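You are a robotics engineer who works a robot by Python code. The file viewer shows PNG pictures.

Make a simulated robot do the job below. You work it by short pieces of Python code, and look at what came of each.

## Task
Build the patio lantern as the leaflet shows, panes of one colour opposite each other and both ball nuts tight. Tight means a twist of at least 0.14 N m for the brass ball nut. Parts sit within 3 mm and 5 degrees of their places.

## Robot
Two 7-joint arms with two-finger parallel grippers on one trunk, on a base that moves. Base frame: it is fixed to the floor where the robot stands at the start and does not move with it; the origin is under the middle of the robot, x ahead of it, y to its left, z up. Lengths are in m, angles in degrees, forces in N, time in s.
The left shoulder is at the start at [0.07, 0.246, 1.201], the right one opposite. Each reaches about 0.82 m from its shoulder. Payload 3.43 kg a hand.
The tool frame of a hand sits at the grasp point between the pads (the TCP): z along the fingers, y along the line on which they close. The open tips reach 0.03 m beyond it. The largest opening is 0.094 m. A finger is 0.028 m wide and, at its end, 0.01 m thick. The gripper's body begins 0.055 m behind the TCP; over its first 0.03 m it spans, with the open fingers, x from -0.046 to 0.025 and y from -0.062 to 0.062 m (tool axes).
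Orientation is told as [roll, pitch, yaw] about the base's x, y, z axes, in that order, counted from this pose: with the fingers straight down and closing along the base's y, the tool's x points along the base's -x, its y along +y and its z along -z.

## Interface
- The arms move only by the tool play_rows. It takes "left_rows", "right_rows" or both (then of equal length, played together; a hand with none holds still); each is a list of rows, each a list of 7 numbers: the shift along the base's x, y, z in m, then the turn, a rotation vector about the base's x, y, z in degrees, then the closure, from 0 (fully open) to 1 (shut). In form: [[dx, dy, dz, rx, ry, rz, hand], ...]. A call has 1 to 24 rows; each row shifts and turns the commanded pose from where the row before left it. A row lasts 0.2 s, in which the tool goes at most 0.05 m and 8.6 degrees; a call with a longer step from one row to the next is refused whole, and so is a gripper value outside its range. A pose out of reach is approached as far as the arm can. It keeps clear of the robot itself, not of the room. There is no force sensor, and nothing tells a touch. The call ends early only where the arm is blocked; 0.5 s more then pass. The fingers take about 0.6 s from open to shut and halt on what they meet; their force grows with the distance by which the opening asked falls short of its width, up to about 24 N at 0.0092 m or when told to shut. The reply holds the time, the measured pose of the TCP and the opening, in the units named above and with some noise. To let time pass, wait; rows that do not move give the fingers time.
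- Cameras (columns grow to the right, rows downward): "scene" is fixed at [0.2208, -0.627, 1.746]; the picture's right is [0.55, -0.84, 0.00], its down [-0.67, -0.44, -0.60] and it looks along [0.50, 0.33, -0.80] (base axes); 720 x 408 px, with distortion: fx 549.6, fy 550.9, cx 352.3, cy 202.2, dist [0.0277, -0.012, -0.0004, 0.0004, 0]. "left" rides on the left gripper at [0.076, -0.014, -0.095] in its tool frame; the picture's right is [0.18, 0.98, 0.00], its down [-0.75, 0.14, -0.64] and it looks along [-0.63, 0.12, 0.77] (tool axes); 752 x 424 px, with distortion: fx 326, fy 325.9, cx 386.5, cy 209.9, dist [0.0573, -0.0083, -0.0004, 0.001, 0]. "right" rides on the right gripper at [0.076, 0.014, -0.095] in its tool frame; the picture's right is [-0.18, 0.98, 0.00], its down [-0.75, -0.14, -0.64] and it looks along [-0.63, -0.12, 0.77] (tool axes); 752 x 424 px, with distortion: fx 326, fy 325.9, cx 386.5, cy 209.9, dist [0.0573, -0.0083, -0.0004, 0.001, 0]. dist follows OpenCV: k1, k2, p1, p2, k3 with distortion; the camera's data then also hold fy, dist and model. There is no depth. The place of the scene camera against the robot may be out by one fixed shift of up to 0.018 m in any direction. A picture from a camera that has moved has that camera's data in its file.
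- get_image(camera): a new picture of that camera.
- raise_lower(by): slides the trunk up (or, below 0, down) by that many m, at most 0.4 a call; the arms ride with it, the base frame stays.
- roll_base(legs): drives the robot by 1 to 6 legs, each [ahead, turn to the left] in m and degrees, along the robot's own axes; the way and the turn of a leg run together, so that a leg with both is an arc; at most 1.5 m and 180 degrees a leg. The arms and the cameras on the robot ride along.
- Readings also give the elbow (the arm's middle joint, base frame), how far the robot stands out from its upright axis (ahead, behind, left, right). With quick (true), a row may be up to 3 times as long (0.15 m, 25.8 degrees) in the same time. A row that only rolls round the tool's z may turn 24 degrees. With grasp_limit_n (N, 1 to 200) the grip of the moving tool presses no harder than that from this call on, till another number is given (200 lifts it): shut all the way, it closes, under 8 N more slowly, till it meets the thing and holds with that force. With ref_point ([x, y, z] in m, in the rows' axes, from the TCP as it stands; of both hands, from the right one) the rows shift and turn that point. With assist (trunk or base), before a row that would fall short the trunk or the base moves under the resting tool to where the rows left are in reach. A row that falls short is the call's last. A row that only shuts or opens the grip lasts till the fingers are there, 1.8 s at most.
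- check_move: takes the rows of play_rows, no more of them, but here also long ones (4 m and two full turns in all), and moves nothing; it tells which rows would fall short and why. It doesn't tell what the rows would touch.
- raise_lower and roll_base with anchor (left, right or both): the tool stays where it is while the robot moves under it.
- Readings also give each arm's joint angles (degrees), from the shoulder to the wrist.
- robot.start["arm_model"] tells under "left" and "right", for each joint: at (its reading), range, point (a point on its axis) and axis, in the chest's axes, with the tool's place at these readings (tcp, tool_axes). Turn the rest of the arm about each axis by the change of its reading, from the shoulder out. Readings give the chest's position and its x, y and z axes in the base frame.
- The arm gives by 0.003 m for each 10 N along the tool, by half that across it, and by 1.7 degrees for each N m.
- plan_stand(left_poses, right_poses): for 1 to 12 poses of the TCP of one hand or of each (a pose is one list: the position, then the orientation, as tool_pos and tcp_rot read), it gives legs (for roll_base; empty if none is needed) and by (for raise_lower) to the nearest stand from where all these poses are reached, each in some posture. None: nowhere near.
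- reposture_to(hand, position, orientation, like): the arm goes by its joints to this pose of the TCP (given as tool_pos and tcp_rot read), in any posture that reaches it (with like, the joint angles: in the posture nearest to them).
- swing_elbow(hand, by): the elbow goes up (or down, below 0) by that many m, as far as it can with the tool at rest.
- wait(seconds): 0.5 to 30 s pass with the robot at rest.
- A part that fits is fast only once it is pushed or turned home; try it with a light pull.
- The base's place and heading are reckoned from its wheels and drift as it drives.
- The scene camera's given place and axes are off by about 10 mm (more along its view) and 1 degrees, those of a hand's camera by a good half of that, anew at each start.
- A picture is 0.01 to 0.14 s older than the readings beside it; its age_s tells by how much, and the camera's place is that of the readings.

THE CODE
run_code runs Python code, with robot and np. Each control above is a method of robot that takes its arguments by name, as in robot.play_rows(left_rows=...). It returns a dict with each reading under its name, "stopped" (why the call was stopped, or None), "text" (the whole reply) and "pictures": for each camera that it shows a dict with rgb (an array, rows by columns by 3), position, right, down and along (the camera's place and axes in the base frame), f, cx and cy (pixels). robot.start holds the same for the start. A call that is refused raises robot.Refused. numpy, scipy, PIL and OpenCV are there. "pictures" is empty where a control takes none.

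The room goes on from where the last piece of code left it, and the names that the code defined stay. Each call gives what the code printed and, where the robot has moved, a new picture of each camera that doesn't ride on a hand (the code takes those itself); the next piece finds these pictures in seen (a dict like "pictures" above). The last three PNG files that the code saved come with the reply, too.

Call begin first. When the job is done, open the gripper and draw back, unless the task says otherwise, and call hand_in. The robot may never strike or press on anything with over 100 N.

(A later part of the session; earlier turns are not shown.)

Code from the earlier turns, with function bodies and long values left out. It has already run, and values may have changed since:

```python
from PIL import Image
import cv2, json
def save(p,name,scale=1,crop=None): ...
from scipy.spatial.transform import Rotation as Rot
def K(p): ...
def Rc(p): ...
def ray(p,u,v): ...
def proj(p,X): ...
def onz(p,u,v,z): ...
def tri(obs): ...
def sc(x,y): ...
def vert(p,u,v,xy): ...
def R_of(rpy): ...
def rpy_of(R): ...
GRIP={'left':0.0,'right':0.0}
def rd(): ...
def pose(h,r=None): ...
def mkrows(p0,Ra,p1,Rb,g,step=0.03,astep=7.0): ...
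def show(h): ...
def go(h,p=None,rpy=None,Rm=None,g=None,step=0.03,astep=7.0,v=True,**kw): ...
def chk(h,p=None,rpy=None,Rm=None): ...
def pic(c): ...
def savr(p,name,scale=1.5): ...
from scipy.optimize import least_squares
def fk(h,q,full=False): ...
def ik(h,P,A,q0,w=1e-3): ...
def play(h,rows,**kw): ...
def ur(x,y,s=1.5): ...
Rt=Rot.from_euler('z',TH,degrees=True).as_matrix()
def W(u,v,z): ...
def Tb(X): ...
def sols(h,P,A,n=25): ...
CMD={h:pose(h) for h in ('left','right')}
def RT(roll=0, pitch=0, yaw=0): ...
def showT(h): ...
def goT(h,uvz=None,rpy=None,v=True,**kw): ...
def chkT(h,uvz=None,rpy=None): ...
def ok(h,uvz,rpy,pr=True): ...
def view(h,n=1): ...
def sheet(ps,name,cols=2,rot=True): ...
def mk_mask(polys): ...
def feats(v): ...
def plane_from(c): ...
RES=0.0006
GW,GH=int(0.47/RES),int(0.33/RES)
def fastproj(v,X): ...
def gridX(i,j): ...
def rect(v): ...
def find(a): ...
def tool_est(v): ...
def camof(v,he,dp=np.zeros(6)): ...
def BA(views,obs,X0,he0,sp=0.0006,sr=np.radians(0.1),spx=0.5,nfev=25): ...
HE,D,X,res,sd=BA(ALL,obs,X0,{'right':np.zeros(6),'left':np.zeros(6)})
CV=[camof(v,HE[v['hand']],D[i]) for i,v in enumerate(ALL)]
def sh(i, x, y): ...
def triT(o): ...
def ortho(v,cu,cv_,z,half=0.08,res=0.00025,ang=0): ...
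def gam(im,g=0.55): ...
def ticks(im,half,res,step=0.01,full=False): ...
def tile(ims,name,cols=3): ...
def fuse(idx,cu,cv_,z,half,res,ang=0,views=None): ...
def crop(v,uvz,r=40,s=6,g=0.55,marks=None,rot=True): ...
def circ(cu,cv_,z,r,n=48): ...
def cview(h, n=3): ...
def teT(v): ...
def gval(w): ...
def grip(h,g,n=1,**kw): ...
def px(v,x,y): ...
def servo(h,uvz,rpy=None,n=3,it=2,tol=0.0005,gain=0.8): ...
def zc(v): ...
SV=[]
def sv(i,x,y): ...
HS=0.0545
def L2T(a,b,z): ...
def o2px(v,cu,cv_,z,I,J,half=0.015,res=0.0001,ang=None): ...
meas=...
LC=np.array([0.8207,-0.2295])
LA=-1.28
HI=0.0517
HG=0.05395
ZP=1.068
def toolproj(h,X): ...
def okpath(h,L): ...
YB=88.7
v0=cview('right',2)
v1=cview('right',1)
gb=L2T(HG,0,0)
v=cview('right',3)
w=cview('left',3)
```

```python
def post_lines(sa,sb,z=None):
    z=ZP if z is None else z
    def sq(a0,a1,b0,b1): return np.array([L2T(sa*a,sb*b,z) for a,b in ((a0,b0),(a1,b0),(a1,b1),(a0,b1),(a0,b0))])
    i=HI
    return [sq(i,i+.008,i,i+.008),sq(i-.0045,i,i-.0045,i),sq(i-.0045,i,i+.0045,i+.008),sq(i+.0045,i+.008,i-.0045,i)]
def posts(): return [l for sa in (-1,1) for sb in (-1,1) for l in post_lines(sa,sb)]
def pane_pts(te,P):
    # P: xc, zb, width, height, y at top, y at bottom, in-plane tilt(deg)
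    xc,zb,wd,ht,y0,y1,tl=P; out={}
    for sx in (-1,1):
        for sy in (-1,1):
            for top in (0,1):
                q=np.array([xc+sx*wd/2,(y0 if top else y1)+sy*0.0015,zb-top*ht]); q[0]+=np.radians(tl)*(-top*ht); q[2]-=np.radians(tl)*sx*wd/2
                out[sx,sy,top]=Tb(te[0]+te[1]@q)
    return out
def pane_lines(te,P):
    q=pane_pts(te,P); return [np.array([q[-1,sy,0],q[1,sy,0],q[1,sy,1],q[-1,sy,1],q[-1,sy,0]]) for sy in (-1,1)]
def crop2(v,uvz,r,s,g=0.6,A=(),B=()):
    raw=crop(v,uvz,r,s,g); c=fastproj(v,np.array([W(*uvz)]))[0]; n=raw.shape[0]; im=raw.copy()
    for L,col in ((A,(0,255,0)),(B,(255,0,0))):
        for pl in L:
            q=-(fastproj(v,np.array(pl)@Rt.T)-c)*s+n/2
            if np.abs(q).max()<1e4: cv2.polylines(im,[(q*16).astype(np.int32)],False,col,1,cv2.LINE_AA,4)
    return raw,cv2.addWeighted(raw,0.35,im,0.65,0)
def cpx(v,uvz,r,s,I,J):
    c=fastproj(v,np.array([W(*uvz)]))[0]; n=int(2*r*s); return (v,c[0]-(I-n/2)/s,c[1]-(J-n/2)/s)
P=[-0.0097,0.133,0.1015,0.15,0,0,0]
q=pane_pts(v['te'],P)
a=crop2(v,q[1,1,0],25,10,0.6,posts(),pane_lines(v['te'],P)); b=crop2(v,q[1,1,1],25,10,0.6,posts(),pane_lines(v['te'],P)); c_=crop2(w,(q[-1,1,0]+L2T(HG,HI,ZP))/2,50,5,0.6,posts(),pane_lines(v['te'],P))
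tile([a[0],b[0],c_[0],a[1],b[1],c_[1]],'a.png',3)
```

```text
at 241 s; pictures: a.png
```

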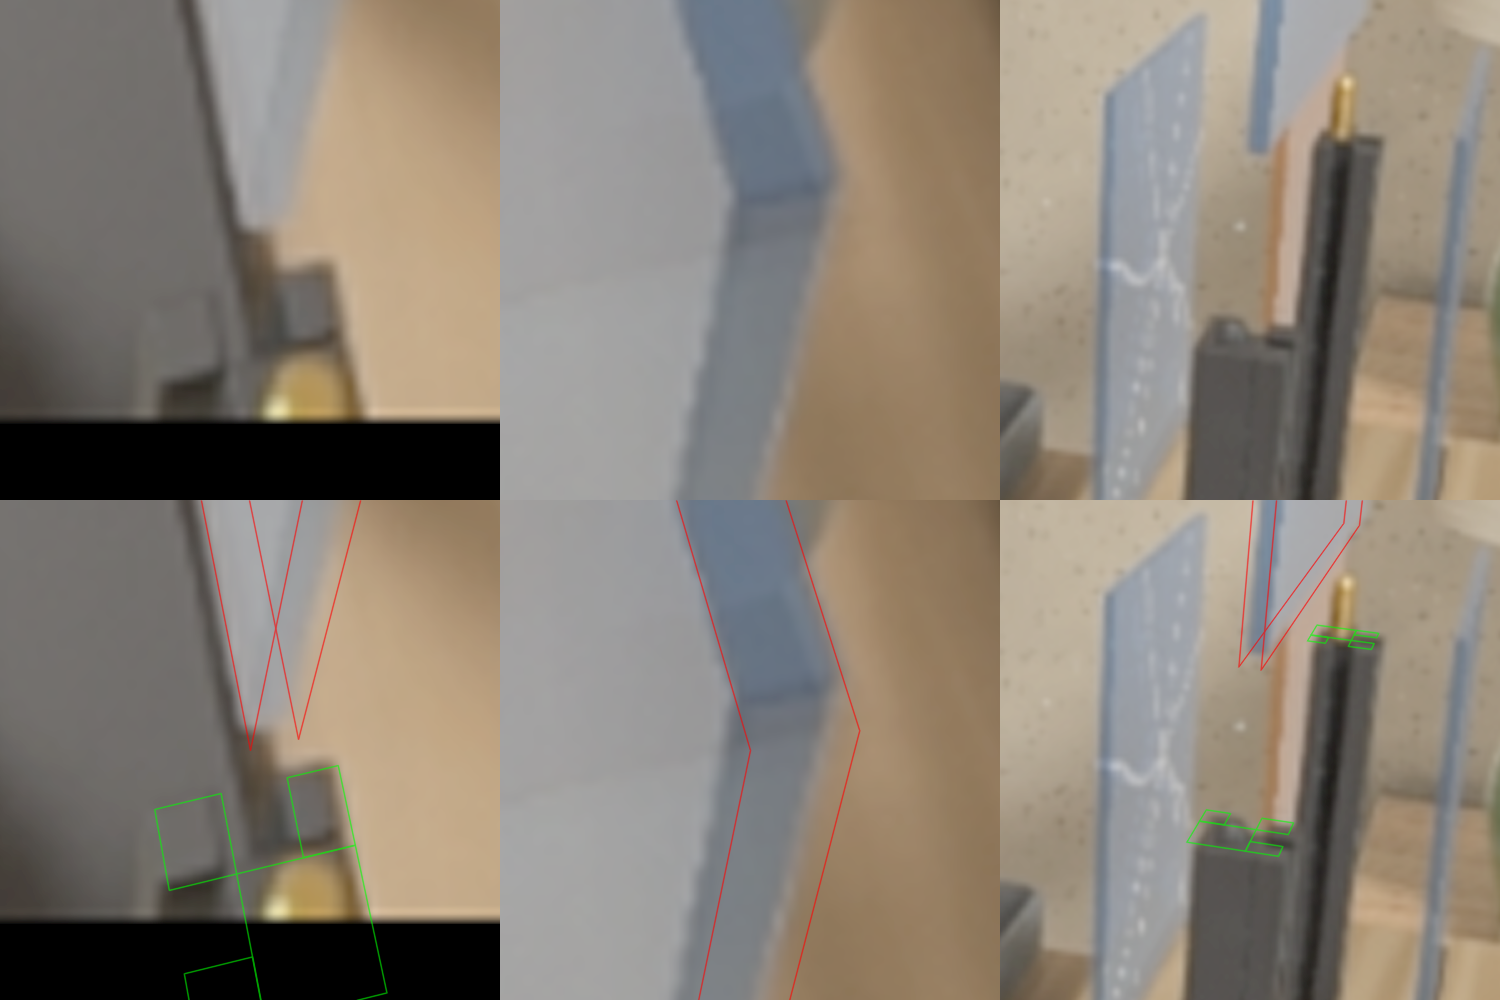

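```python
w1=w
goT('left',(0.80,-0.07,1.15),(0,-28,-60))
if ok('left',(0.775,-0.145,1.14),(0,-35,-35)): goT('left',(0.775,-0.145,1.14),(0,-35,-35))
w2=cview('left',3); v=cview('right',3); print(teT(v))
P=[-0.011,0.131,0.101,0.15,0.0003,0.001,0]
q=pane_pts(v['te'],P)
a=crop2(w2,q[-1,1,0]-[0,0,0.01],40,6.25,0.6,posts(),pane_lines(v['te'],P)); b=crop2(w2,q[1,1,0]-[0,0,0.01],40,6.25,0.6,posts(),pane_lines(v['te'],P)); c_=crop2(w2,(0.87,-0.23,1.08),125,2,0.6,posts(),pane_lines(v['te'],P))
tile([a[0],b[0],c_[0],a[1],b[1],c_[1]],'a.png',3)
```

```text
left t 242.2 uvz [ 0.8003 -0.0701  1.1498] rpy [ -0.  -28.3 -59.9] open 0.0937 q [110.0, 41.0, 80.6, 117.9, -64.1, -69.8, 37.4]
left t 243.5 uvz [ 0.7737 -0.1464  1.1378] rpy [ -0.5 -35.3 -34.6] open 0.0937 q [117.3, 23.2, 75.2, 120.9, -85.1, -68.8, 90.2]
(array([ 0.8747, -0.2389,  1.2237]), array([ 0.05,  0.03, 88.41]))
at 247 s; pictures: scene, a.png
```

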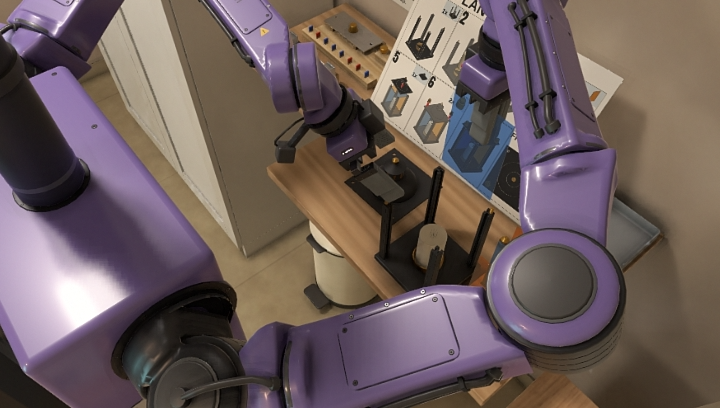

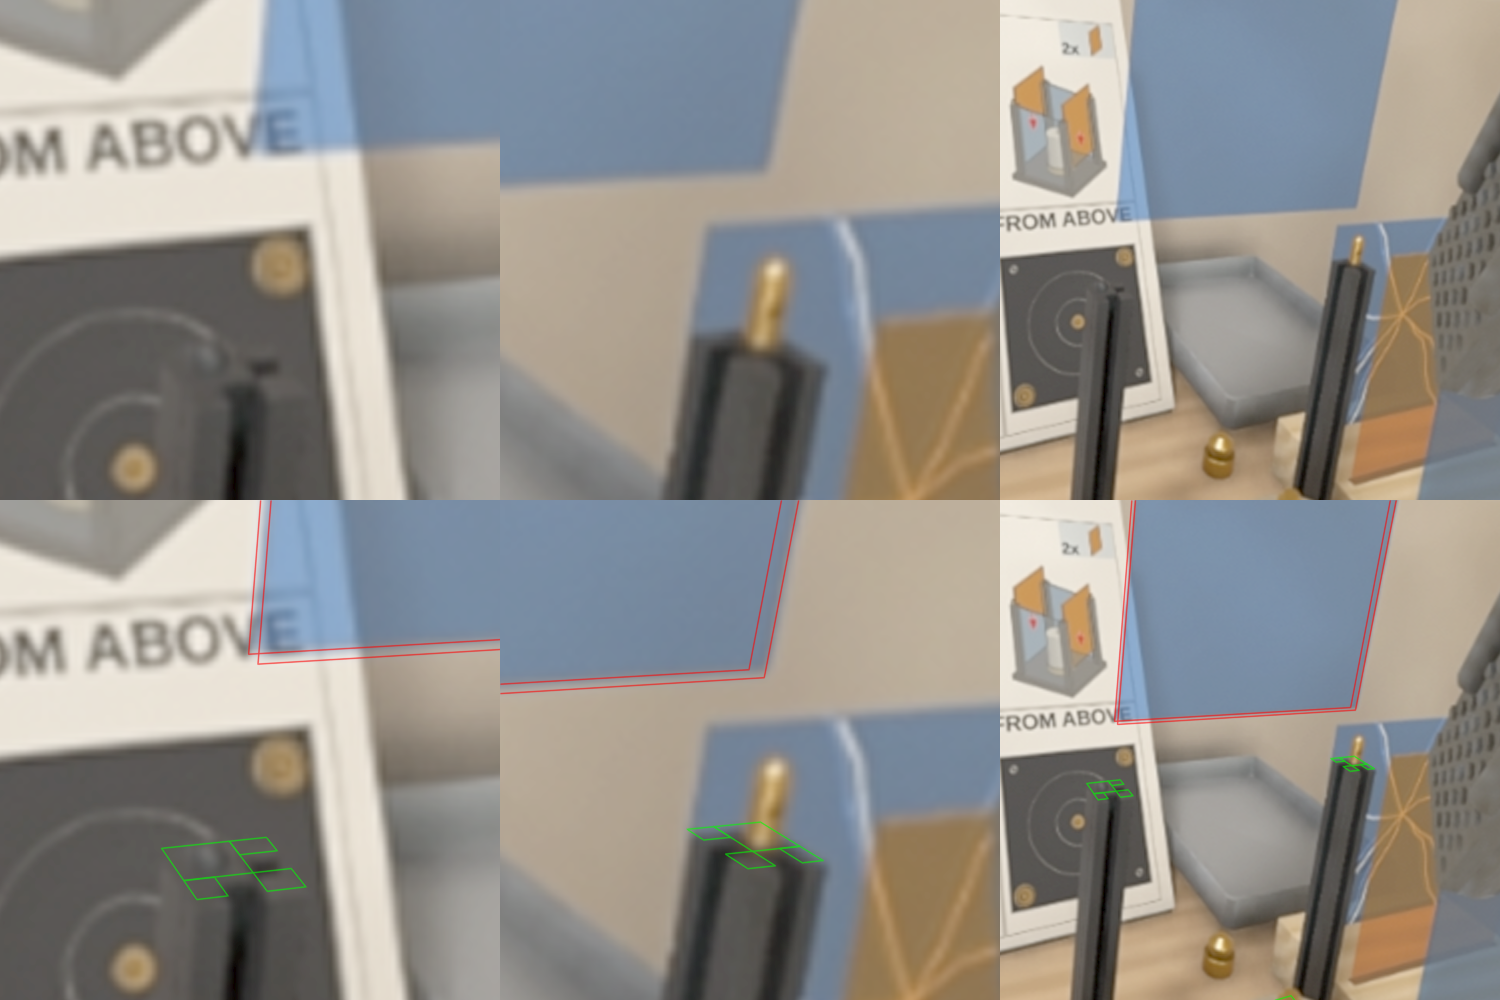

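```python
goT('left',(0.80,-0.07,1.15),(0,-28,-60),v=False)
goT('left',(0.885,-0.095,1.13),(0,-15,-90))
P=[-0.0108,0.1305,0.1008,0.1485,0.0003,0.001,0]; ZP=1.0675
tgt=np.array([0.8752,-0.2415,1.203])
goT('right',tgt,(0,0,88.72),step=0.005)
servo('right',tgt,(0,0,88.72),it=3,gain=0.6,tol=0.0005)
def look(P,name='a.png',n=2,far=-1):
    v=cview('right',n); w=cview('left',n); q=pane_pts(v['te'],P); pl=pane_lines(v['te'],P)
    nb=(q[1,1,0]+q[1,-1,0])/2; fb=(q[-1,1,0]+q[-1,-1,0])/2
    print(teT(v),'near',nb,'far',fb)
    nb[2]=max(nb[2],ZP); fb[2]=max(fb[2],ZP)
    a=crop2(v,nb,18,500/36,0.55,posts(),pl); b=crop2(w,fb,25,10,0.55,posts(),pl); c_=crop2(w,nb,25,10,0.55,posts(),pl)
    tile([a[0],b[0],c_[0],a[1],b[1],c_[1]],name,3); return v,w
v,w=look(P)
print(L2T(HG,-HI,ZP),L2T(HG,HI,ZP))
```

```text
left t 249.4 uvz [ 0.8861 -0.0953  1.1295] rpy [ -0.6 -15.1 -90. ] open 0.0937 q [101.3, 20.3, 84.2, 80.4, -43.5, -92.4, -3.7]
right t 250.8 uvz [ 0.8755 -0.24    1.2025] rpy [ 0.1  0.  88.4] open 0.007 q [114.6, 36.1, 79.8, 88.5, -31.3, -116.9, 2.0]
 err mm [-0.2 -1.6  0.3] deg [ 0.1  -0.1   0.32]
 err mm [ 0.9  2.6 -2.2] deg [ 0.1  -0.    0.32]
 err mm [0.9 0.1 1.9] deg [-0.3   0.21 -0.28]
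(array([ 0.8762, -0.24  ,  1.2039]), array([ 0.06,  0.07, 88.87])) near [ 0.8743 -0.2797  1.0734] far [ 0.8763 -0.1789  1.0733]
[ 0.8735 -0.2824  1.0675] [ 0.8758 -0.179   1.0675]
at 259 s; pictures: scene, a.png
```

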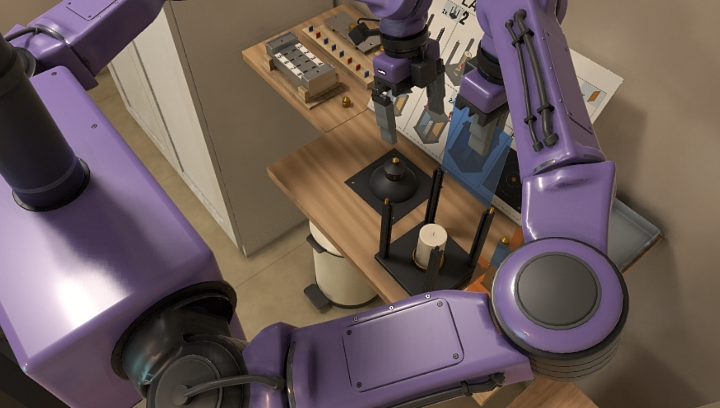

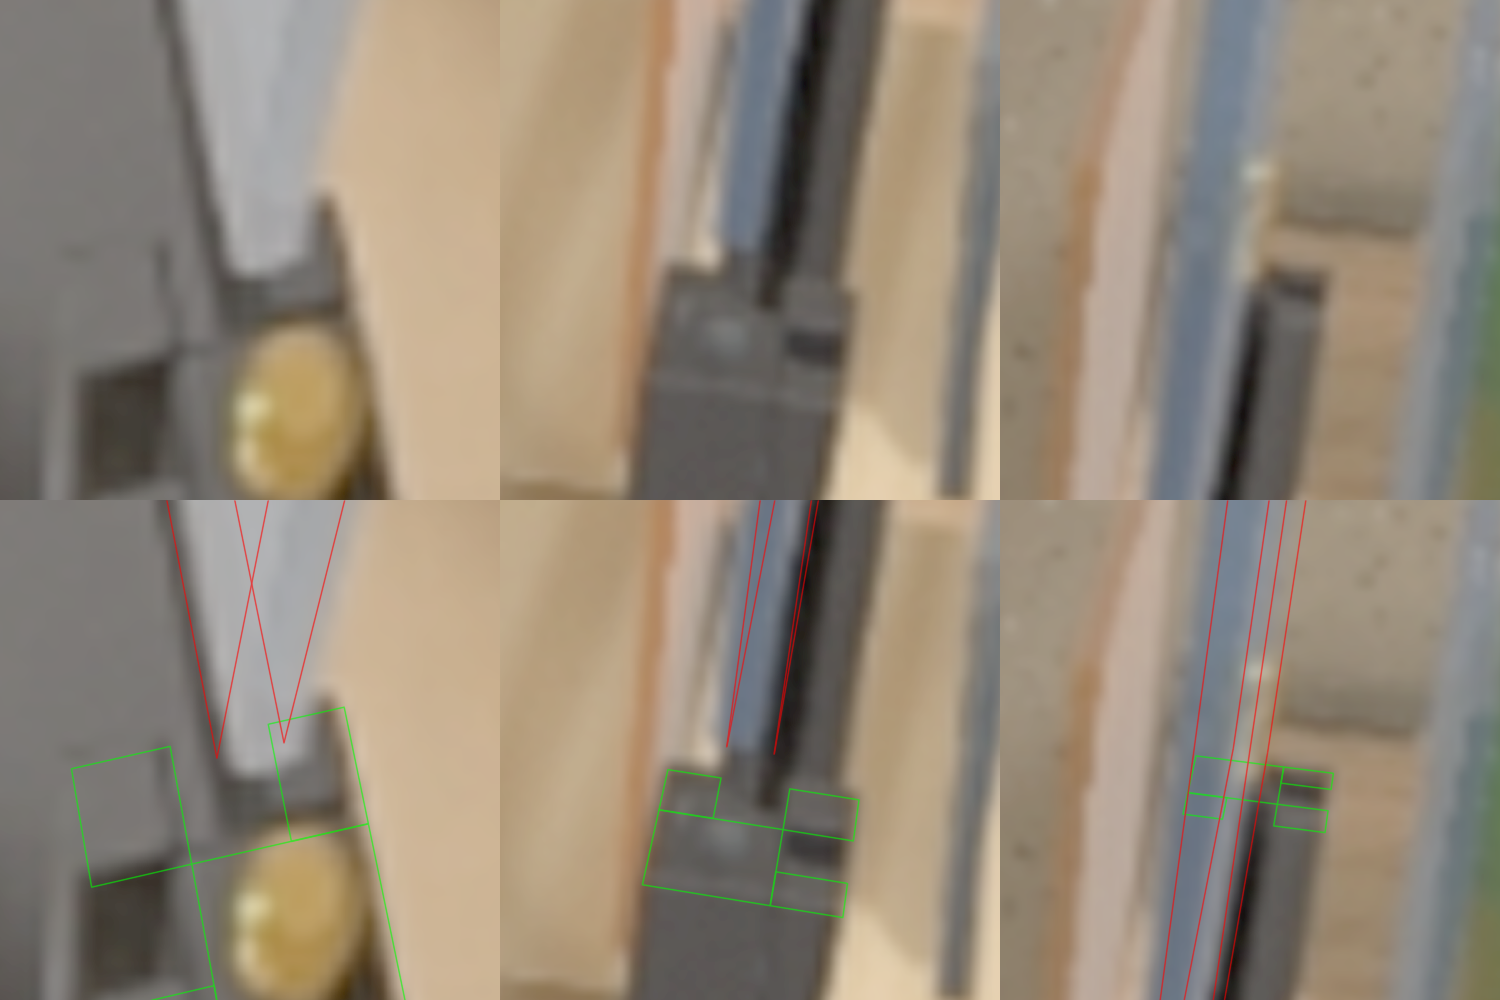

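```python
Xc=X.mean(0); _,_,Vt=np.linalg.svd(X-Xc); nrm=Vt[2]; dd=(X-Xc)@nrm; good=abs(dd)<0.0012; print('plane rms',dd[good].std(),good.sum())
nT=Tb(nrm); nT/=nT[0]; cT=Tb(Xc); c2=np.array([cT[0]+nT[1]*cT[1]+nT[2]*(cT[2]-0.91),-nT[1],-nT[2]]); print(c2)
PL=plane_from(c2)
# mosaic of the leaflet from the calibrated views
def mosaic():
    num=np.zeros((GH,GW));den=np.zeros((GH,GW)); I,J=np.meshgrid(np.arange(GW),np.arange(GH)); G=gridX(I,J); st=[]
    for v in CV:
        g,m=rect(v); d=G-v['position']; r=np.linalg.norm(d,axis=-1); w=(np.abs(d@nrm)/r)/r
        g=g.astype(np.float32); m=(cv2.erode(m,np.ones((9,9),np.uint8))>0)
        bg=cv2.GaussianBlur(cv2.dilate(g*m,np.ones((61,61),np.uint8)),(0,0),15)+1; g=g/bg
        st.append((np.where(m,g,np.nan),np.where(m,w,0)))
    A=np.array([s[0] for s in st]); Wt=np.array([s[1] for s in st]); o=np.argsort(-Wt,0)[:5]
    return np.nan_to_num(np.nanmedian(np.take_along_axis(A,o,0),0)).astype(np.float32)
MO=mosaic(); MO8=np.clip(MO*230,0,255).astype(np.uint8)
mm=np.zeros((GH,GW),np.uint8); mm[int(GH-0.26/RES):GH-12,int(0.025/RES):int(0.42/RES)]=255
KP=cv2.goodFeaturesToTrack(cv2.GaussianBlur(MO8,(0,0),1.5),500,0.02,12,mask=mm,blockSize=9)[:,0].round().astype(int)
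def refine(v,sp=0.0007,sr=np.radians(0.1),pr=True):
    v0=dict(v); dp=np.zeros(6); h=v['hand']; cur=camof(v0,HE[h])
    for it in range(2):
        g,m=rect(cur); g=g.astype(np.float32); P3=[];P2=[]; R_=13; S_=7 if it==0 else 3
        for i,j in KP:
            if i-R_-S_<0 or j-R_-S_<0 or i+R_+S_>=GW or j+R_+S_>=GH or m[j-R_:j+R_+1,i-R_:i+R_+1].min()==0: continue
            c_=cv2.matchTemplate(g[j-R_-S_:j+R_+S_+1,i-R_-S_:i+R_+S_+1],MO[j-R_:j+R_+1,i-R_:i+R_+1],cv2.TM_CCOEFF_NORMED); _,mx,_,(a,b)=cv2.minMaxLoc(c_)
            if mx<0.88 or a in (0,2*S_) or b in (0,2*S_): continue
            da=(c_[b,a-1]-c_[b,a+1])/(2*(c_[b,a-1]-2*mx+c_[b,a+1])); db=(c_[b-1,a]-c_[b+1,a])/(2*(c_[b-1,a]-2*mx+c_[b+1,a]))
            P3.append(gridX(i,j)); P2.append(gridX(i+a-S_+da,j+b-S_+db))
        if len(P3)<8:
            if pr: print('refine: few points',len(P3))
            return v
        P3=np.array(P3); P2=fastproj(cur,np.array(P2)); sc_=np.array([sp]*3+[sr]*3)
        def f(x):
            r=(fastproj(camof(v0,HE[h],x*sc_),P3)-P2)/0.35; e=np.linalg.norm(r,axis=1,keepdims=True)+1e-9
            return np.r_[(r*np.sqrt(np.log1p(e**2))/e).ravel(),x]
        s=least_squares(f,dp/sc_); dp=s.x*sc_; cur=camof(v0,HE[h],dp)
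    cur['te']=(v0['te'][0]+dp[:3],Rot.from_rotvec(dp[3:]).as_matrix()@v0['te'][1])
    if pr: print(' refine',h,len(P3),'px %.2f'%np.median(np.linalg.norm(fastproj(cur,P3)-P2,axis=1)),(Tb(dp[:3])*1000).round(2),np.degrees(Tb(dp[3:])).round(2))
    return cur
for i in range(4):
    x=cview('right',1); y=refine(x); print(teT(x)[0],teT(y))
SVr=[refine(s) for s in SV]
Image.fromarray(MO8).save('a.png')
```

```text
plane rms 0.0003415344615486394 654
[ 1.0017 -0.0243  0.5767]
 refine right 57 px 0.06 [-0.1  -0.47  0.11] [-0.08  0.01  0.01]
[ 0.8762 -0.24    1.2039] (array([ 0.8761, -0.2404,  1.204 ]), array([ 0.07,  0.15, 88.87]))
 refine right 57 px 0.05 [-0.08 -0.5   0.12] [-0.08  0.01  0.01]
[ 0.8762 -0.2399  1.2039] (array([ 0.8761, -0.2404,  1.204 ]), array([ 0.07,  0.15, 88.87]))
 refine right 57 px 0.06 [-0.1  -0.47  0.12] [-0.08  0.01  0.  ]
[ 0.8762 -0.24    1.2039] (array([ 0.8761, -0.2404,  1.204 ]), array([ 0.07,  0.15, 88.87]))
 refine right 57 px 0.06 [-0.1  -0.47  0.12] [-0.08  0.01  0.01]
[ 0.8762 -0.24    1.2039] (array([ 0.8761, -0.2404,  1.204 ]), array([ 0.07,  0.15, 88.87]))
 refine right 11 px 0.06 [ 0.46 -0.12  0.25] [ 0.03 -0.04 -0.06]
 refine right 19 px 0.08 [-0.62 -0.05 -0.43] [-0.03  0.09  0.06]
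 refine right 22 px 0.05 [-0.17 -0.5  -0.56] [-0.03  0.06 -0.03]
 refine right 10 px 0.14 [-0.54 -0.09 -0.14] [ 0.    0.03 -0.01]
refine: few points 2
refine: few points 0
refine: few points 0
 refine right 19 px 0.08 [ 0.52 -0.01  0.13] [ 0.03 -0.02 -0.06]
refine: few points 2
 refine right 23 px 0.05 [-0.17 -0.01 -0.26] [-0.    0.02  0.  ]
 refine right 33 px 0.07 [-0.16 -0.75  0.11] [-0.04 -0.   -0.03]
at 261 s; pictures: scene, a.png
```

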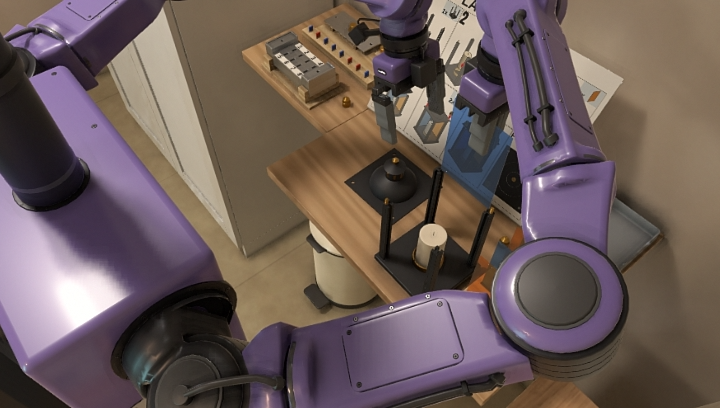

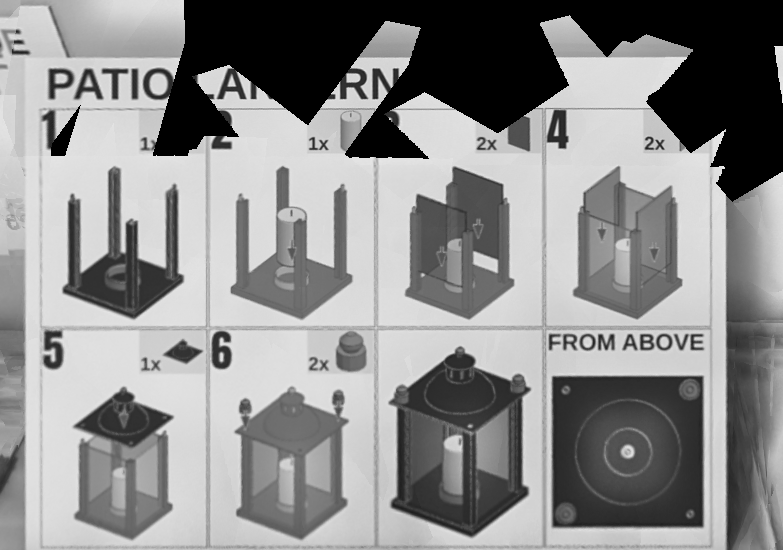

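```python
def fview(h,n=1,pr=False): return refine(cview(h,n),pr=pr)
def nudge(h,d=(0,0,0),rv=(0,0,0),n=1,**kw):
    return play(h,[[*map(float,W(*d)/n),*map(float,W(*rv)/n),GRIP[h]]]*n,**kw)
def tip(v,zt=0.13): return Tb(v['te'][0]+v['te'][1]@np.array([0,0,zt]))
prev=fview('right')
for d in [(0,0,0.01),(0,0,0),(-0.0005,0,0),(-0.0005,0,0),(-0.0005,0,0),(0.0005,0,0),(0.0005,0,0),(0,-0.0005,0),(0,-0.0005,0),(0,0.0005,0),(0,0.0005,0),(0,0,-0.002),(0,0,-0.002),(0,0,-0.002)]:
    nudge('right',d); x=fview('right')
    print(np.array(d)*1000,'tcp',((teT(x)[0]-teT(prev)[0])*1000).round(2),'tip',((tip(x)-tip(prev))*1000).round(2),teT(x)[1],'read-vis',((Tb(x['tool'][0])-teT(x)[0])*1000).round(1),x['chest'][0]); prev=x
```

```text
[ 0.  0. 10.] tcp [-0.48 -0.62  9.89] tip [-0.52 -0.62  9.89] [ 0.09  0.16 88.91] read-vis [-0.1 -0.2 -1. ] [0.3039, -0.1906, 1.2513]
[0 0 0] tcp [ 0.15 -0.   -0.01] tip [ 0.08 -0.01 -0.01] [ 0.12  0.16 88.9 ] read-vis [ 0.4 -0.3  0. ] [0.304, -0.1906, 1.2513]
[-0.5  0.   0. ] tcp [ 0.01 -0.    0.01] tip [ 0.02 -0.    0.01] [ 0.12  0.16 88.9 ] read-vis [ 0.4 -0.3  0. ] [0.304, -0.1906, 1.2513]
[-0.5  0.   0. ] tcp [-0.01  0.01 -0.  ] tip [-0.01  0.01 -0.  ] [ 0.12  0.16 88.9 ] read-vis [ 0.4 -0.3  0. ] [0.304, -0.1906, 1.2513]
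[-0.5  0.   0. ] tcp [-1.21 -0.32  0.38] tip [-1.15 -0.31  0.38] [ 0.09  0.15 88.89] read-vis [ 0.2 -0.5 -0.2] [0.304, -0.1907, 1.2513]
[0.5 0.  0. ] tcp [ 0.32 -0.13 -0.57] tip [ 0.31 -0.13 -0.57] [ 0.1   0.15 88.9 ] read-vis [ 0.2 -0.5 -0.2] [0.304, -0.1906, 1.2513]
[0.5 0.  0. ] tcp [ 0.   -0.03  0.03] tip [ 0.01 -0.03  0.03] [ 0.09  0.15 88.9 ] read-vis [ 0.2 -0.5 -0.2] [0.304, -0.1906, 1.2513]
[ 0.  -0.5  0. ] tcp [-0.    0.   -0.01] tip [-0.    0.   -0.01] [ 0.09  0.15 88.9 ] read-vis [ 0.2 -0.5 -0.2] [0.304, -0.1906, 1.2513]
[ 0.  -0.5  0. ] tcp [ 0.03 -1.08 -0.27] tip [ 0.05 -1.07 -0.27] [ 0.08  0.15 88.9 ] read-vis [ 0.1  0.8 -0.1] [0.304, -0.1906, 1.2513]
[0.  0.5 0. ] tcp [ 0.36  0.82 -0.27] tip [ 0.45  0.89 -0.27] [ 0.04  0.12 88.92] read-vis [-0.4  0.1 -0.6] [0.304, -0.1906, 1.2513]
[0.  0.5 0. ] tcp [1.07 0.99 0.64] tip [0.97 0.89 0.64] [ 0.09  0.16 88.88] read-vis [-0.4  0.7 -0.7] [0.3039, -0.1907, 1.2513]
[ 0.  0. -2.] tcp [-0.53  0.34 -1.77] tip [-0.48  0.4  -1.77] [ 0.07  0.13 88.9 ] read-vis [ 0.   0.6 -0.5] [0.304, -0.1906, 1.2513]
[ 0.  0. -2.] tcp [-0.71 -0.26 -1.93] tip [-0.69 -0.21 -1.93] [ 0.06  0.11 88.91] read-vis [-0.5 -0.7 -0.5] [0.304, -0.1907, 1.2513]
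[ 0.  0. -2.] tcp [ 0.3   0.12 -2.59] tip [ 0.3   0.03 -2.59] [ 0.06  0.15 88.89] read-vis [-0.4  0.2 -0.2] [0.304, -0.1906, 1.2513]
at 275 s; pictures: scene
```

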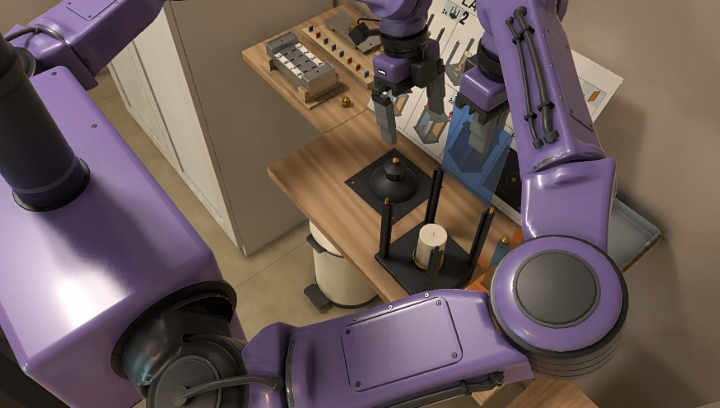

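```python
LCo,LAo=LC.copy(),LA
LC=np.array([0.8203,-0.2304]); LA=-1.2
IC={}
for k,m in meas.items():
    cc=L2T(k[0]*HS,k[1]*HS,0); o=[o2px(SV[i],cc[0],cc[1],1.066,*p) for i,p in m.items()]
    IC[k],e=triT([(SVr[i],a[1],a[2]) for i,a in zip(m,o)]); print(k,IC[k],e)
A=np.array(list(IC.keys()),float); B=np.array([IC[k][:2] for k in IC]); cen=B.mean(0)
zz=((B-cen)@[1,1j])@np.conj(A@[1,1j])/8; print(cen,abs(zz),np.degrees(np.angle(zz)))
LC=cen; LA=float(np.degrees(np.angle(zz)))
def look(P,name='a.png',n=2,lz=0):
    v=fview('right',n,True); w=fview('left',n,True); q=pane_pts(v['te'],P); pl=pane_lines(v['te'],P)
    nb=(q[1,1,0]+q[1,-1,0])/2; fb=(q[-1,1,0]+q[-1,-1,0])/2
    print(teT(v),'near',T2L(nb),'far',T2L(fb))
    nb[2]=max(nb[2],ZP); fb[2]=max(fb[2],ZP)
    a=crop2(v,nb,18,500/36,0.55,posts(),pl); b=crop2(w,fb,25,10,0.55,posts(),pl); c_=crop2(w,nb,25,10,0.55,posts(),pl)
    tile([a[0],b[0],c_[0],a[1],b[1],c_[1]],name,3); return v,w
def T2L(p):
    ca,sa=np.cos(np.radians(LA)),np.sin(np.radians(LA)); d=p[:2]-LC
    return (np.array([ca*d[0]+sa*d[1],-sa*d[0]+ca*d[1],p[2]-ZP])*1000).round(2)
P=[-0.0100,0.1305,0.1008,0.1485,0.0003,0.0003,0]
v,w=look(P)
```

```text
(-1, -1) [ 0.7676 -0.2804  1.0677] [0.4 0.6 0.1 0.3 0.1]
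(-1, 1) [ 0.77   -0.1769  1.0674] [0.5 0.4 0.4]
(1, 1) [ 0.8733 -0.179   1.0674] [0.2 0.1 0.1]
(1, -1) [ 0.8709 -0.2824  1.0675] [0.2 0.7 0.4 0.4 0.2]
[ 0.8204 -0.2297] 0.05169752196944051 -1.2512597310791052
 refine right 58 px 0.05 [ 0.2  -0.51  0.14] [-0.03  0.02 -0.03]
 refine left 31 px 0.10 [-0.39  0.16 -0.37] [-0.04  0.02  0.02]
(array([ 0.8754, -0.2406,  1.2076]), array([ 0.06,  0.15, 88.88])) near [ 54.88 -50.45   9.69] far [54.64 50.35  9.43]
at 277 s; pictures: scene, a.png
```

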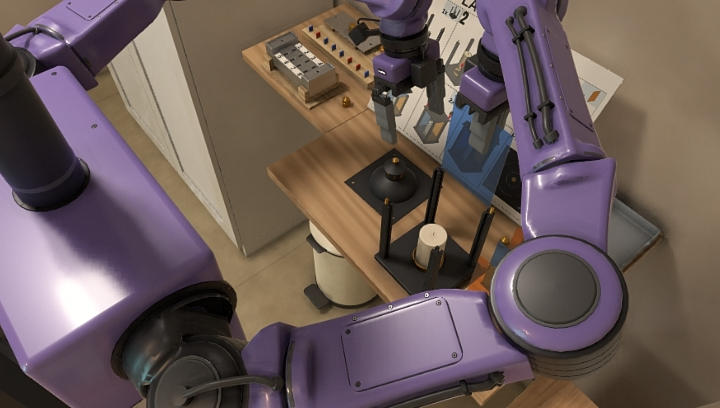

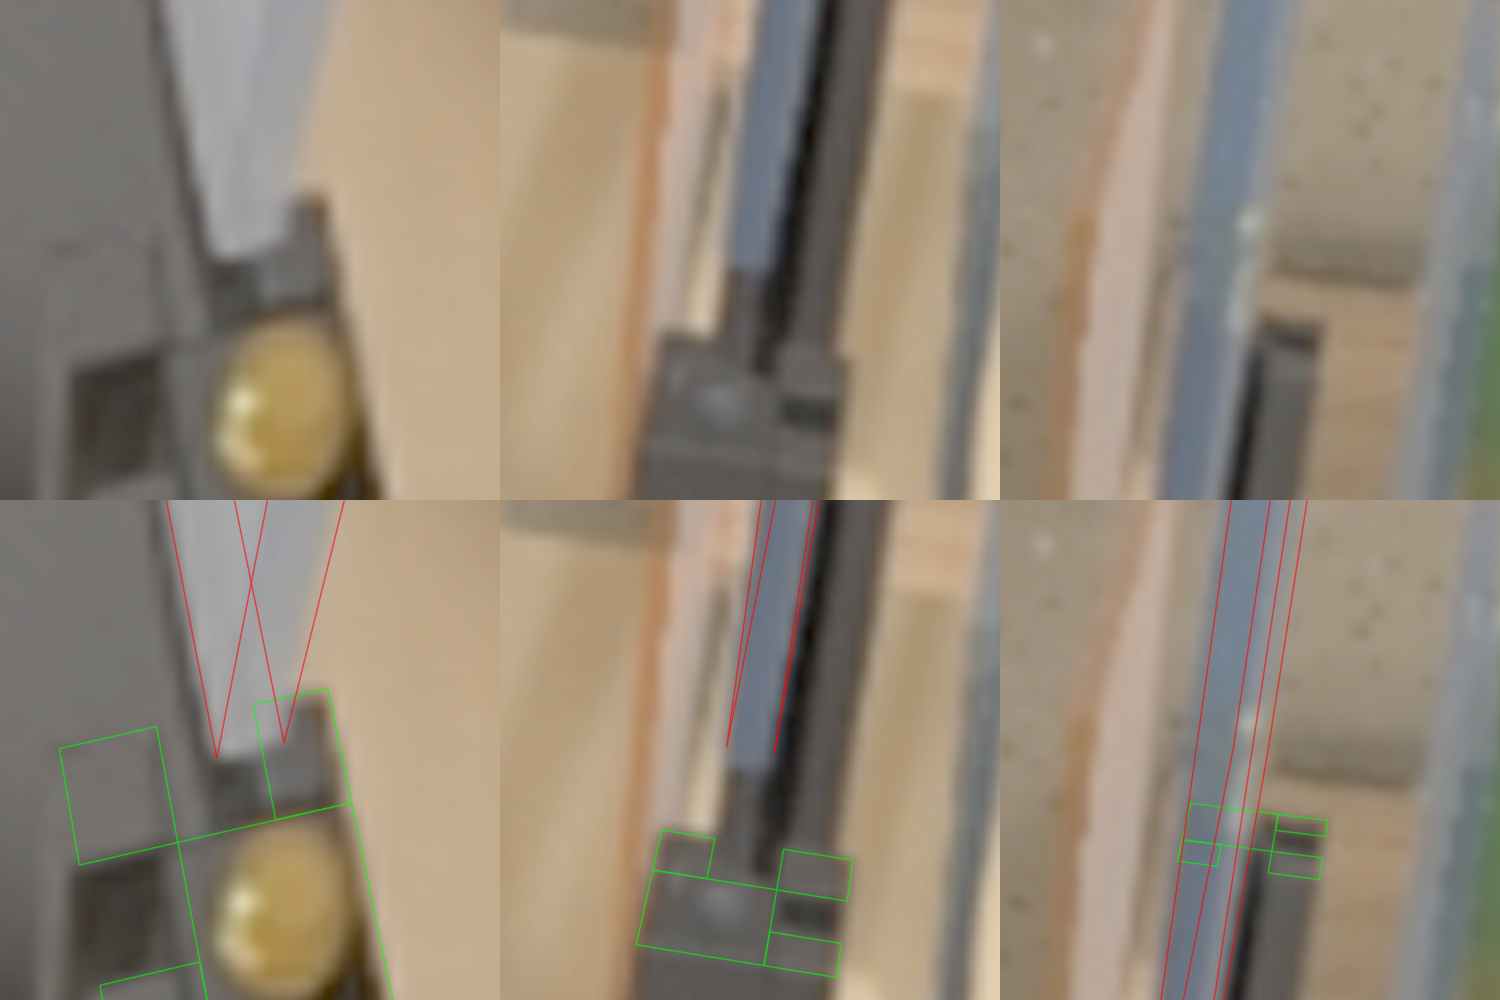

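```python
def Ldir(d):
    ca,sa=np.cos(np.radians(LA)),np.sin(np.radians(LA)); return np.array([ca*d[0]-sa*d[1],sa*d[0]+ca*d[1],d[2]])
def pane_state(v,P):
    q=pane_pts(v['te'],P); nb=T2L((q[1,1,0]+q[1,-1,0])/2); fb=T2L((q[-1,1,0]+q[-1,-1,0])/2); return nb,fb
def vservo(h,fn,tol,it=14,gain=0.7,pr=True):
    # fn(view)-> error in lantern axes (mm)
    for k in range(it):
        v=fview(h); e=fn(v)
        if pr: print('  e',e.round(2),end='')
        if np.all(np.abs(e)<=tol): print(' ok'); return v,True
        if np.abs(e).max()>25: print('large'); return v,False
        g=np.where(np.abs(e)>3,0.9,gain)
        keep=CMD[h]; nudge(h,Ldir(e*g/1000),n=max(1,int(np.abs(e).max()/4)))
    print(' not converged'); return fview(h),False
P=[-0.0102,0.1312,0.1008,0.1485,0.0003,0.0004,0]
def perr(goal): return lambda v: np.array(goal)-sum(pane_state(v,P))/2
v,okk=vservo('right',perr([54.0,-0.2,2.5]),np.array([0.25,0.5,1.0]))
v,w=look(P)
```

```text
e [-0.67 -0.35 -6.36]  e [-0.2   0.03 -0.92] ok
 refine right 57 px 0.05 [ 0.27 -0.2   0.22] [-0.03  0.01  0.02]
 refine left 31 px 0.10 [-0.37  0.19 -0.39] [-0.04  0.02  0.03]
(array([ 0.8749, -0.2409,  1.2022]), array([ 0.05,  0.16, 88.87])) near [ 54.29 -50.56   3.57] far [54.07 50.24  3.3 ]
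at 281 s; pictures: scene, a.png
```

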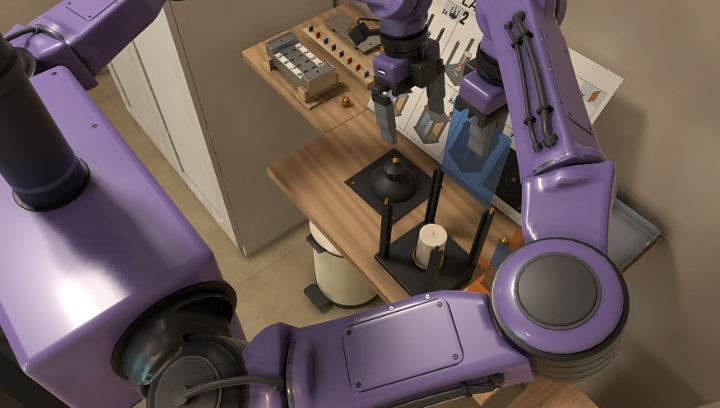

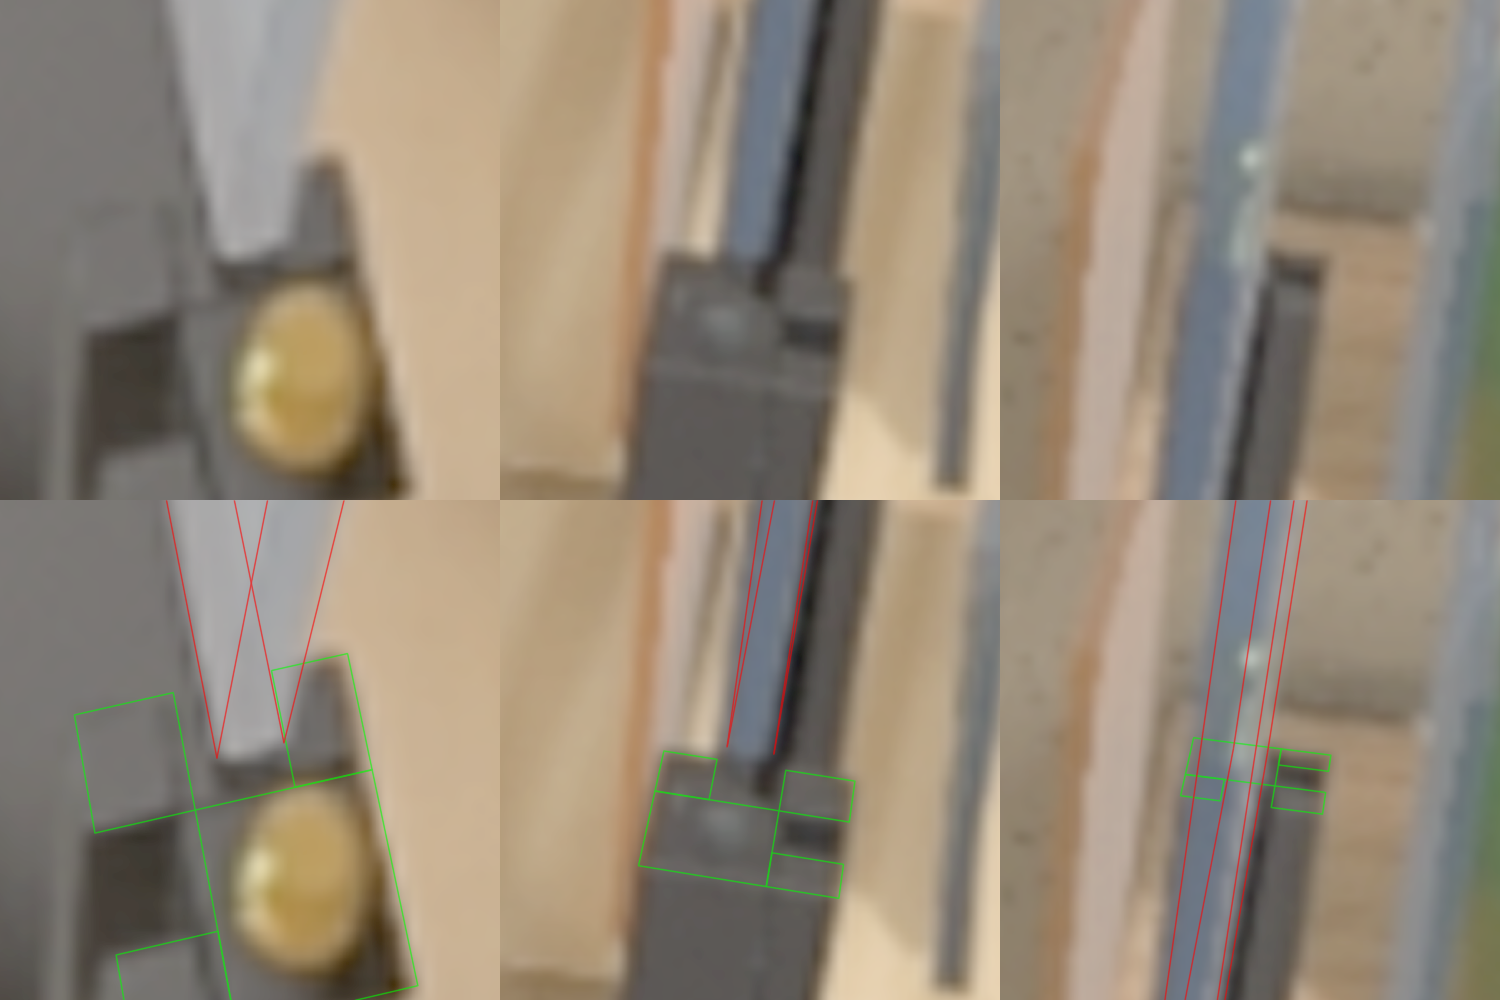

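```python
nudge('right',Ldir([-0.0003,0.0001,-0.006]),n=3)
v,w=look(P)
```

```text
refine right 56 px 0.06 [ 0.16 -0.22 -0.07] [-0.01  0.02 -0.04]
 refine left 31 px 0.09 [-0.39  0.16 -0.35] [-0.04  0.02  0.02]
(array([ 0.8746, -0.2413,  1.1962]), array([ 0.07,  0.13, 88.93])) near [ 53.91 -50.9   -2.38] far [53.59 49.9  -2.6 ]
at 284 s; pictures: scene, a.png
```

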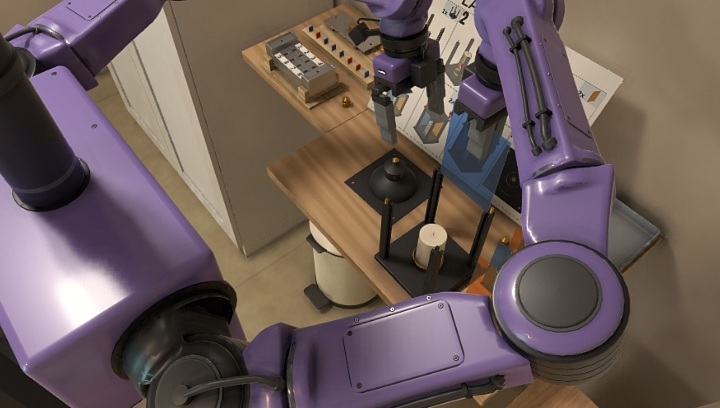

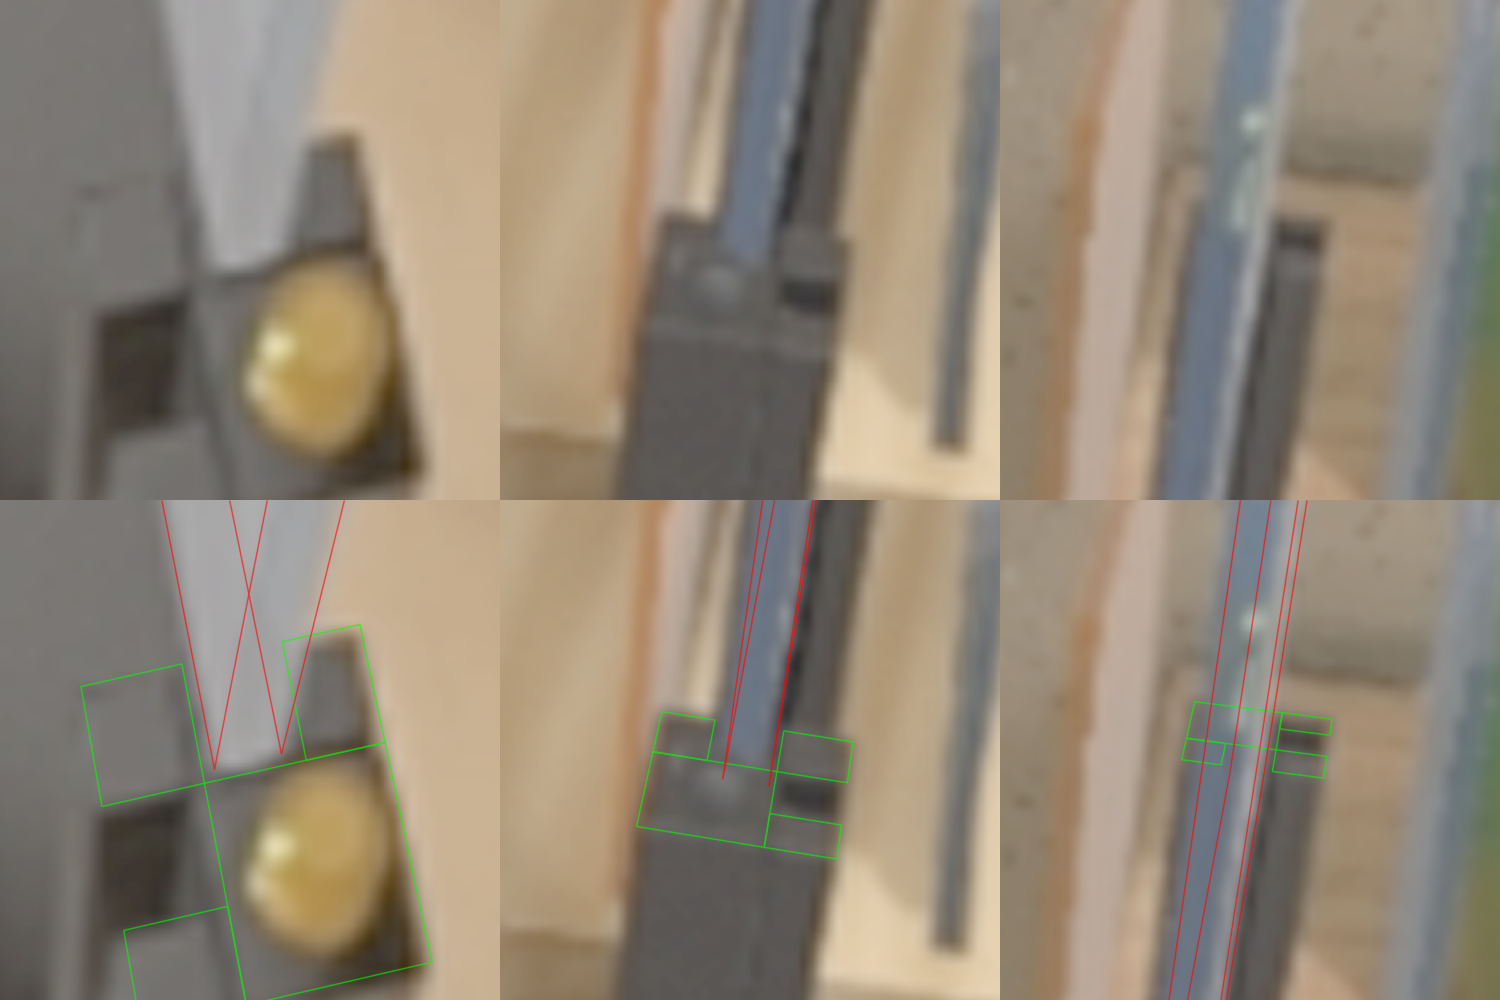

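```python
def slide(goal,zend,first=6,step=14):
    v=fview('right'); k=0
    while True:
        s=sum(pane_state(v,P))/2
        if s[2]<=zend+1.0: break
        dz=max(zend-s[2],-(first if k==0 else step)); e=np.array([goal[0]-s[0],goal[1]-s[1]])*0.6
        nudge('right',Ldir(np.r_[np.clip(e,-1,1),dz]/1000),n=max(1,int(np.ceil(-dz/3))))
        v=fview('right'); s2=sum(pane_state(v,P))/2; print(s2,teT(v)[1],'dz',round(dz,1),round(s2[2]-s[2],1)); k+=1
        if s2[2]-s[2]>dz+2.2: print('lagging'); break
    return v
def topcrop(v): 
    q=pane_pts(v['te'],P); return crop2(v,q[1,1,1],25,10,0.6,(),pane_lines(v['te'],P))[1]
a=topcrop(v)
v=slide([54.0,-0.2],-50)
w=fview('left')
tile([a,topcrop(v),crop2(w,L2T(HG,0,1.04),100,2.5,0.6,posts(),pane_lines(v['te'],P))[1]],'a.png',3)
```

```text
[54.18  -0.54  -8.865] [ 0.09  0.15 88.88] dz -6 -6.4
[ 54.21  -0.01 -22.84] [ 0.14  0.14 88.91] dz -14 -14.0
[ 53.11   0.05 -36.09] [-0.    0.32 88.87] dz -14 -13.3
[ 54.48    0.06  -49.925] [-0.2  -0.01 88.9 ] dz -13.9 -13.8
at 292 s; pictures: scene, a.png
```

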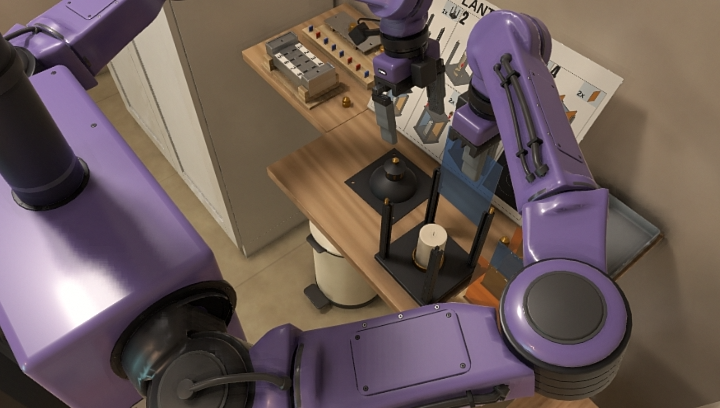

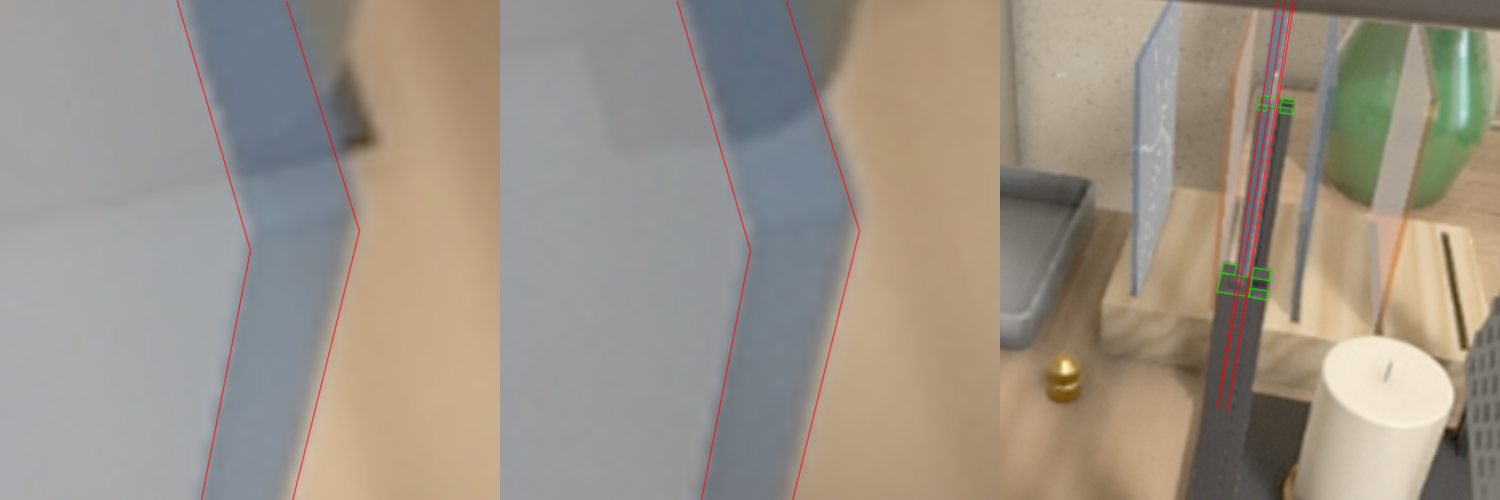

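```python
v=slide([54.0,-0.1],-147,first=14)
for i in range(4):
    nudge('right',(0,0,-0.0022)); v=fview('right'); print(sum(pane_state(v,P))/2,teT(v)[1])
w=fview('left')
tile([topcrop(v),crop2(v,L2T(HG,-0.02,1.0),100,2.5,0.6,posts(),pane_lines(v['te'],P))[1],crop2(w,L2T(HG,0,1.04),100,2.5,0.6,posts(),pane_lines(v['te'],P))[1]],'a.png',3)
```

```text
[ 54.08   0.27 -64.96] [-0.27  0.09 88.85] dz -14 -15.1
[ 54.315   0.2   -78.66 ] [-0.26 -0.07 88.88] dz -14 -13.7
[ 54.585   0.21  -93.485] [-0.26 -0.08 88.87] dz -14 -14.8
[  54.33    0.19 -107.17] [-0.26 -0.08 88.9 ] dz -14 -13.7
[  54.645   -0.04  -120.575] [-0.25 -0.13 88.94] dz -14 -13.4
[  54.235    0.38  -134.97 ] [-0.28  0.02 88.87] dz -14 -14.4
[  54.085    0.17  -146.495] [-0.23  0.08 88.78] dz -12.0 -11.5
[  53.79    0.17 -148.63] [-0.21  0.09 88.82]
[  54.055    0.31  -150.925] [-0.21  0.07 88.82]
[  53.925    0.33  -152.785] [-0.24  0.14 88.76]
[  53.97     0.33  -152.765] [-0.26  0.13 88.77]
at 311 s; pictures: scene, a.png
```

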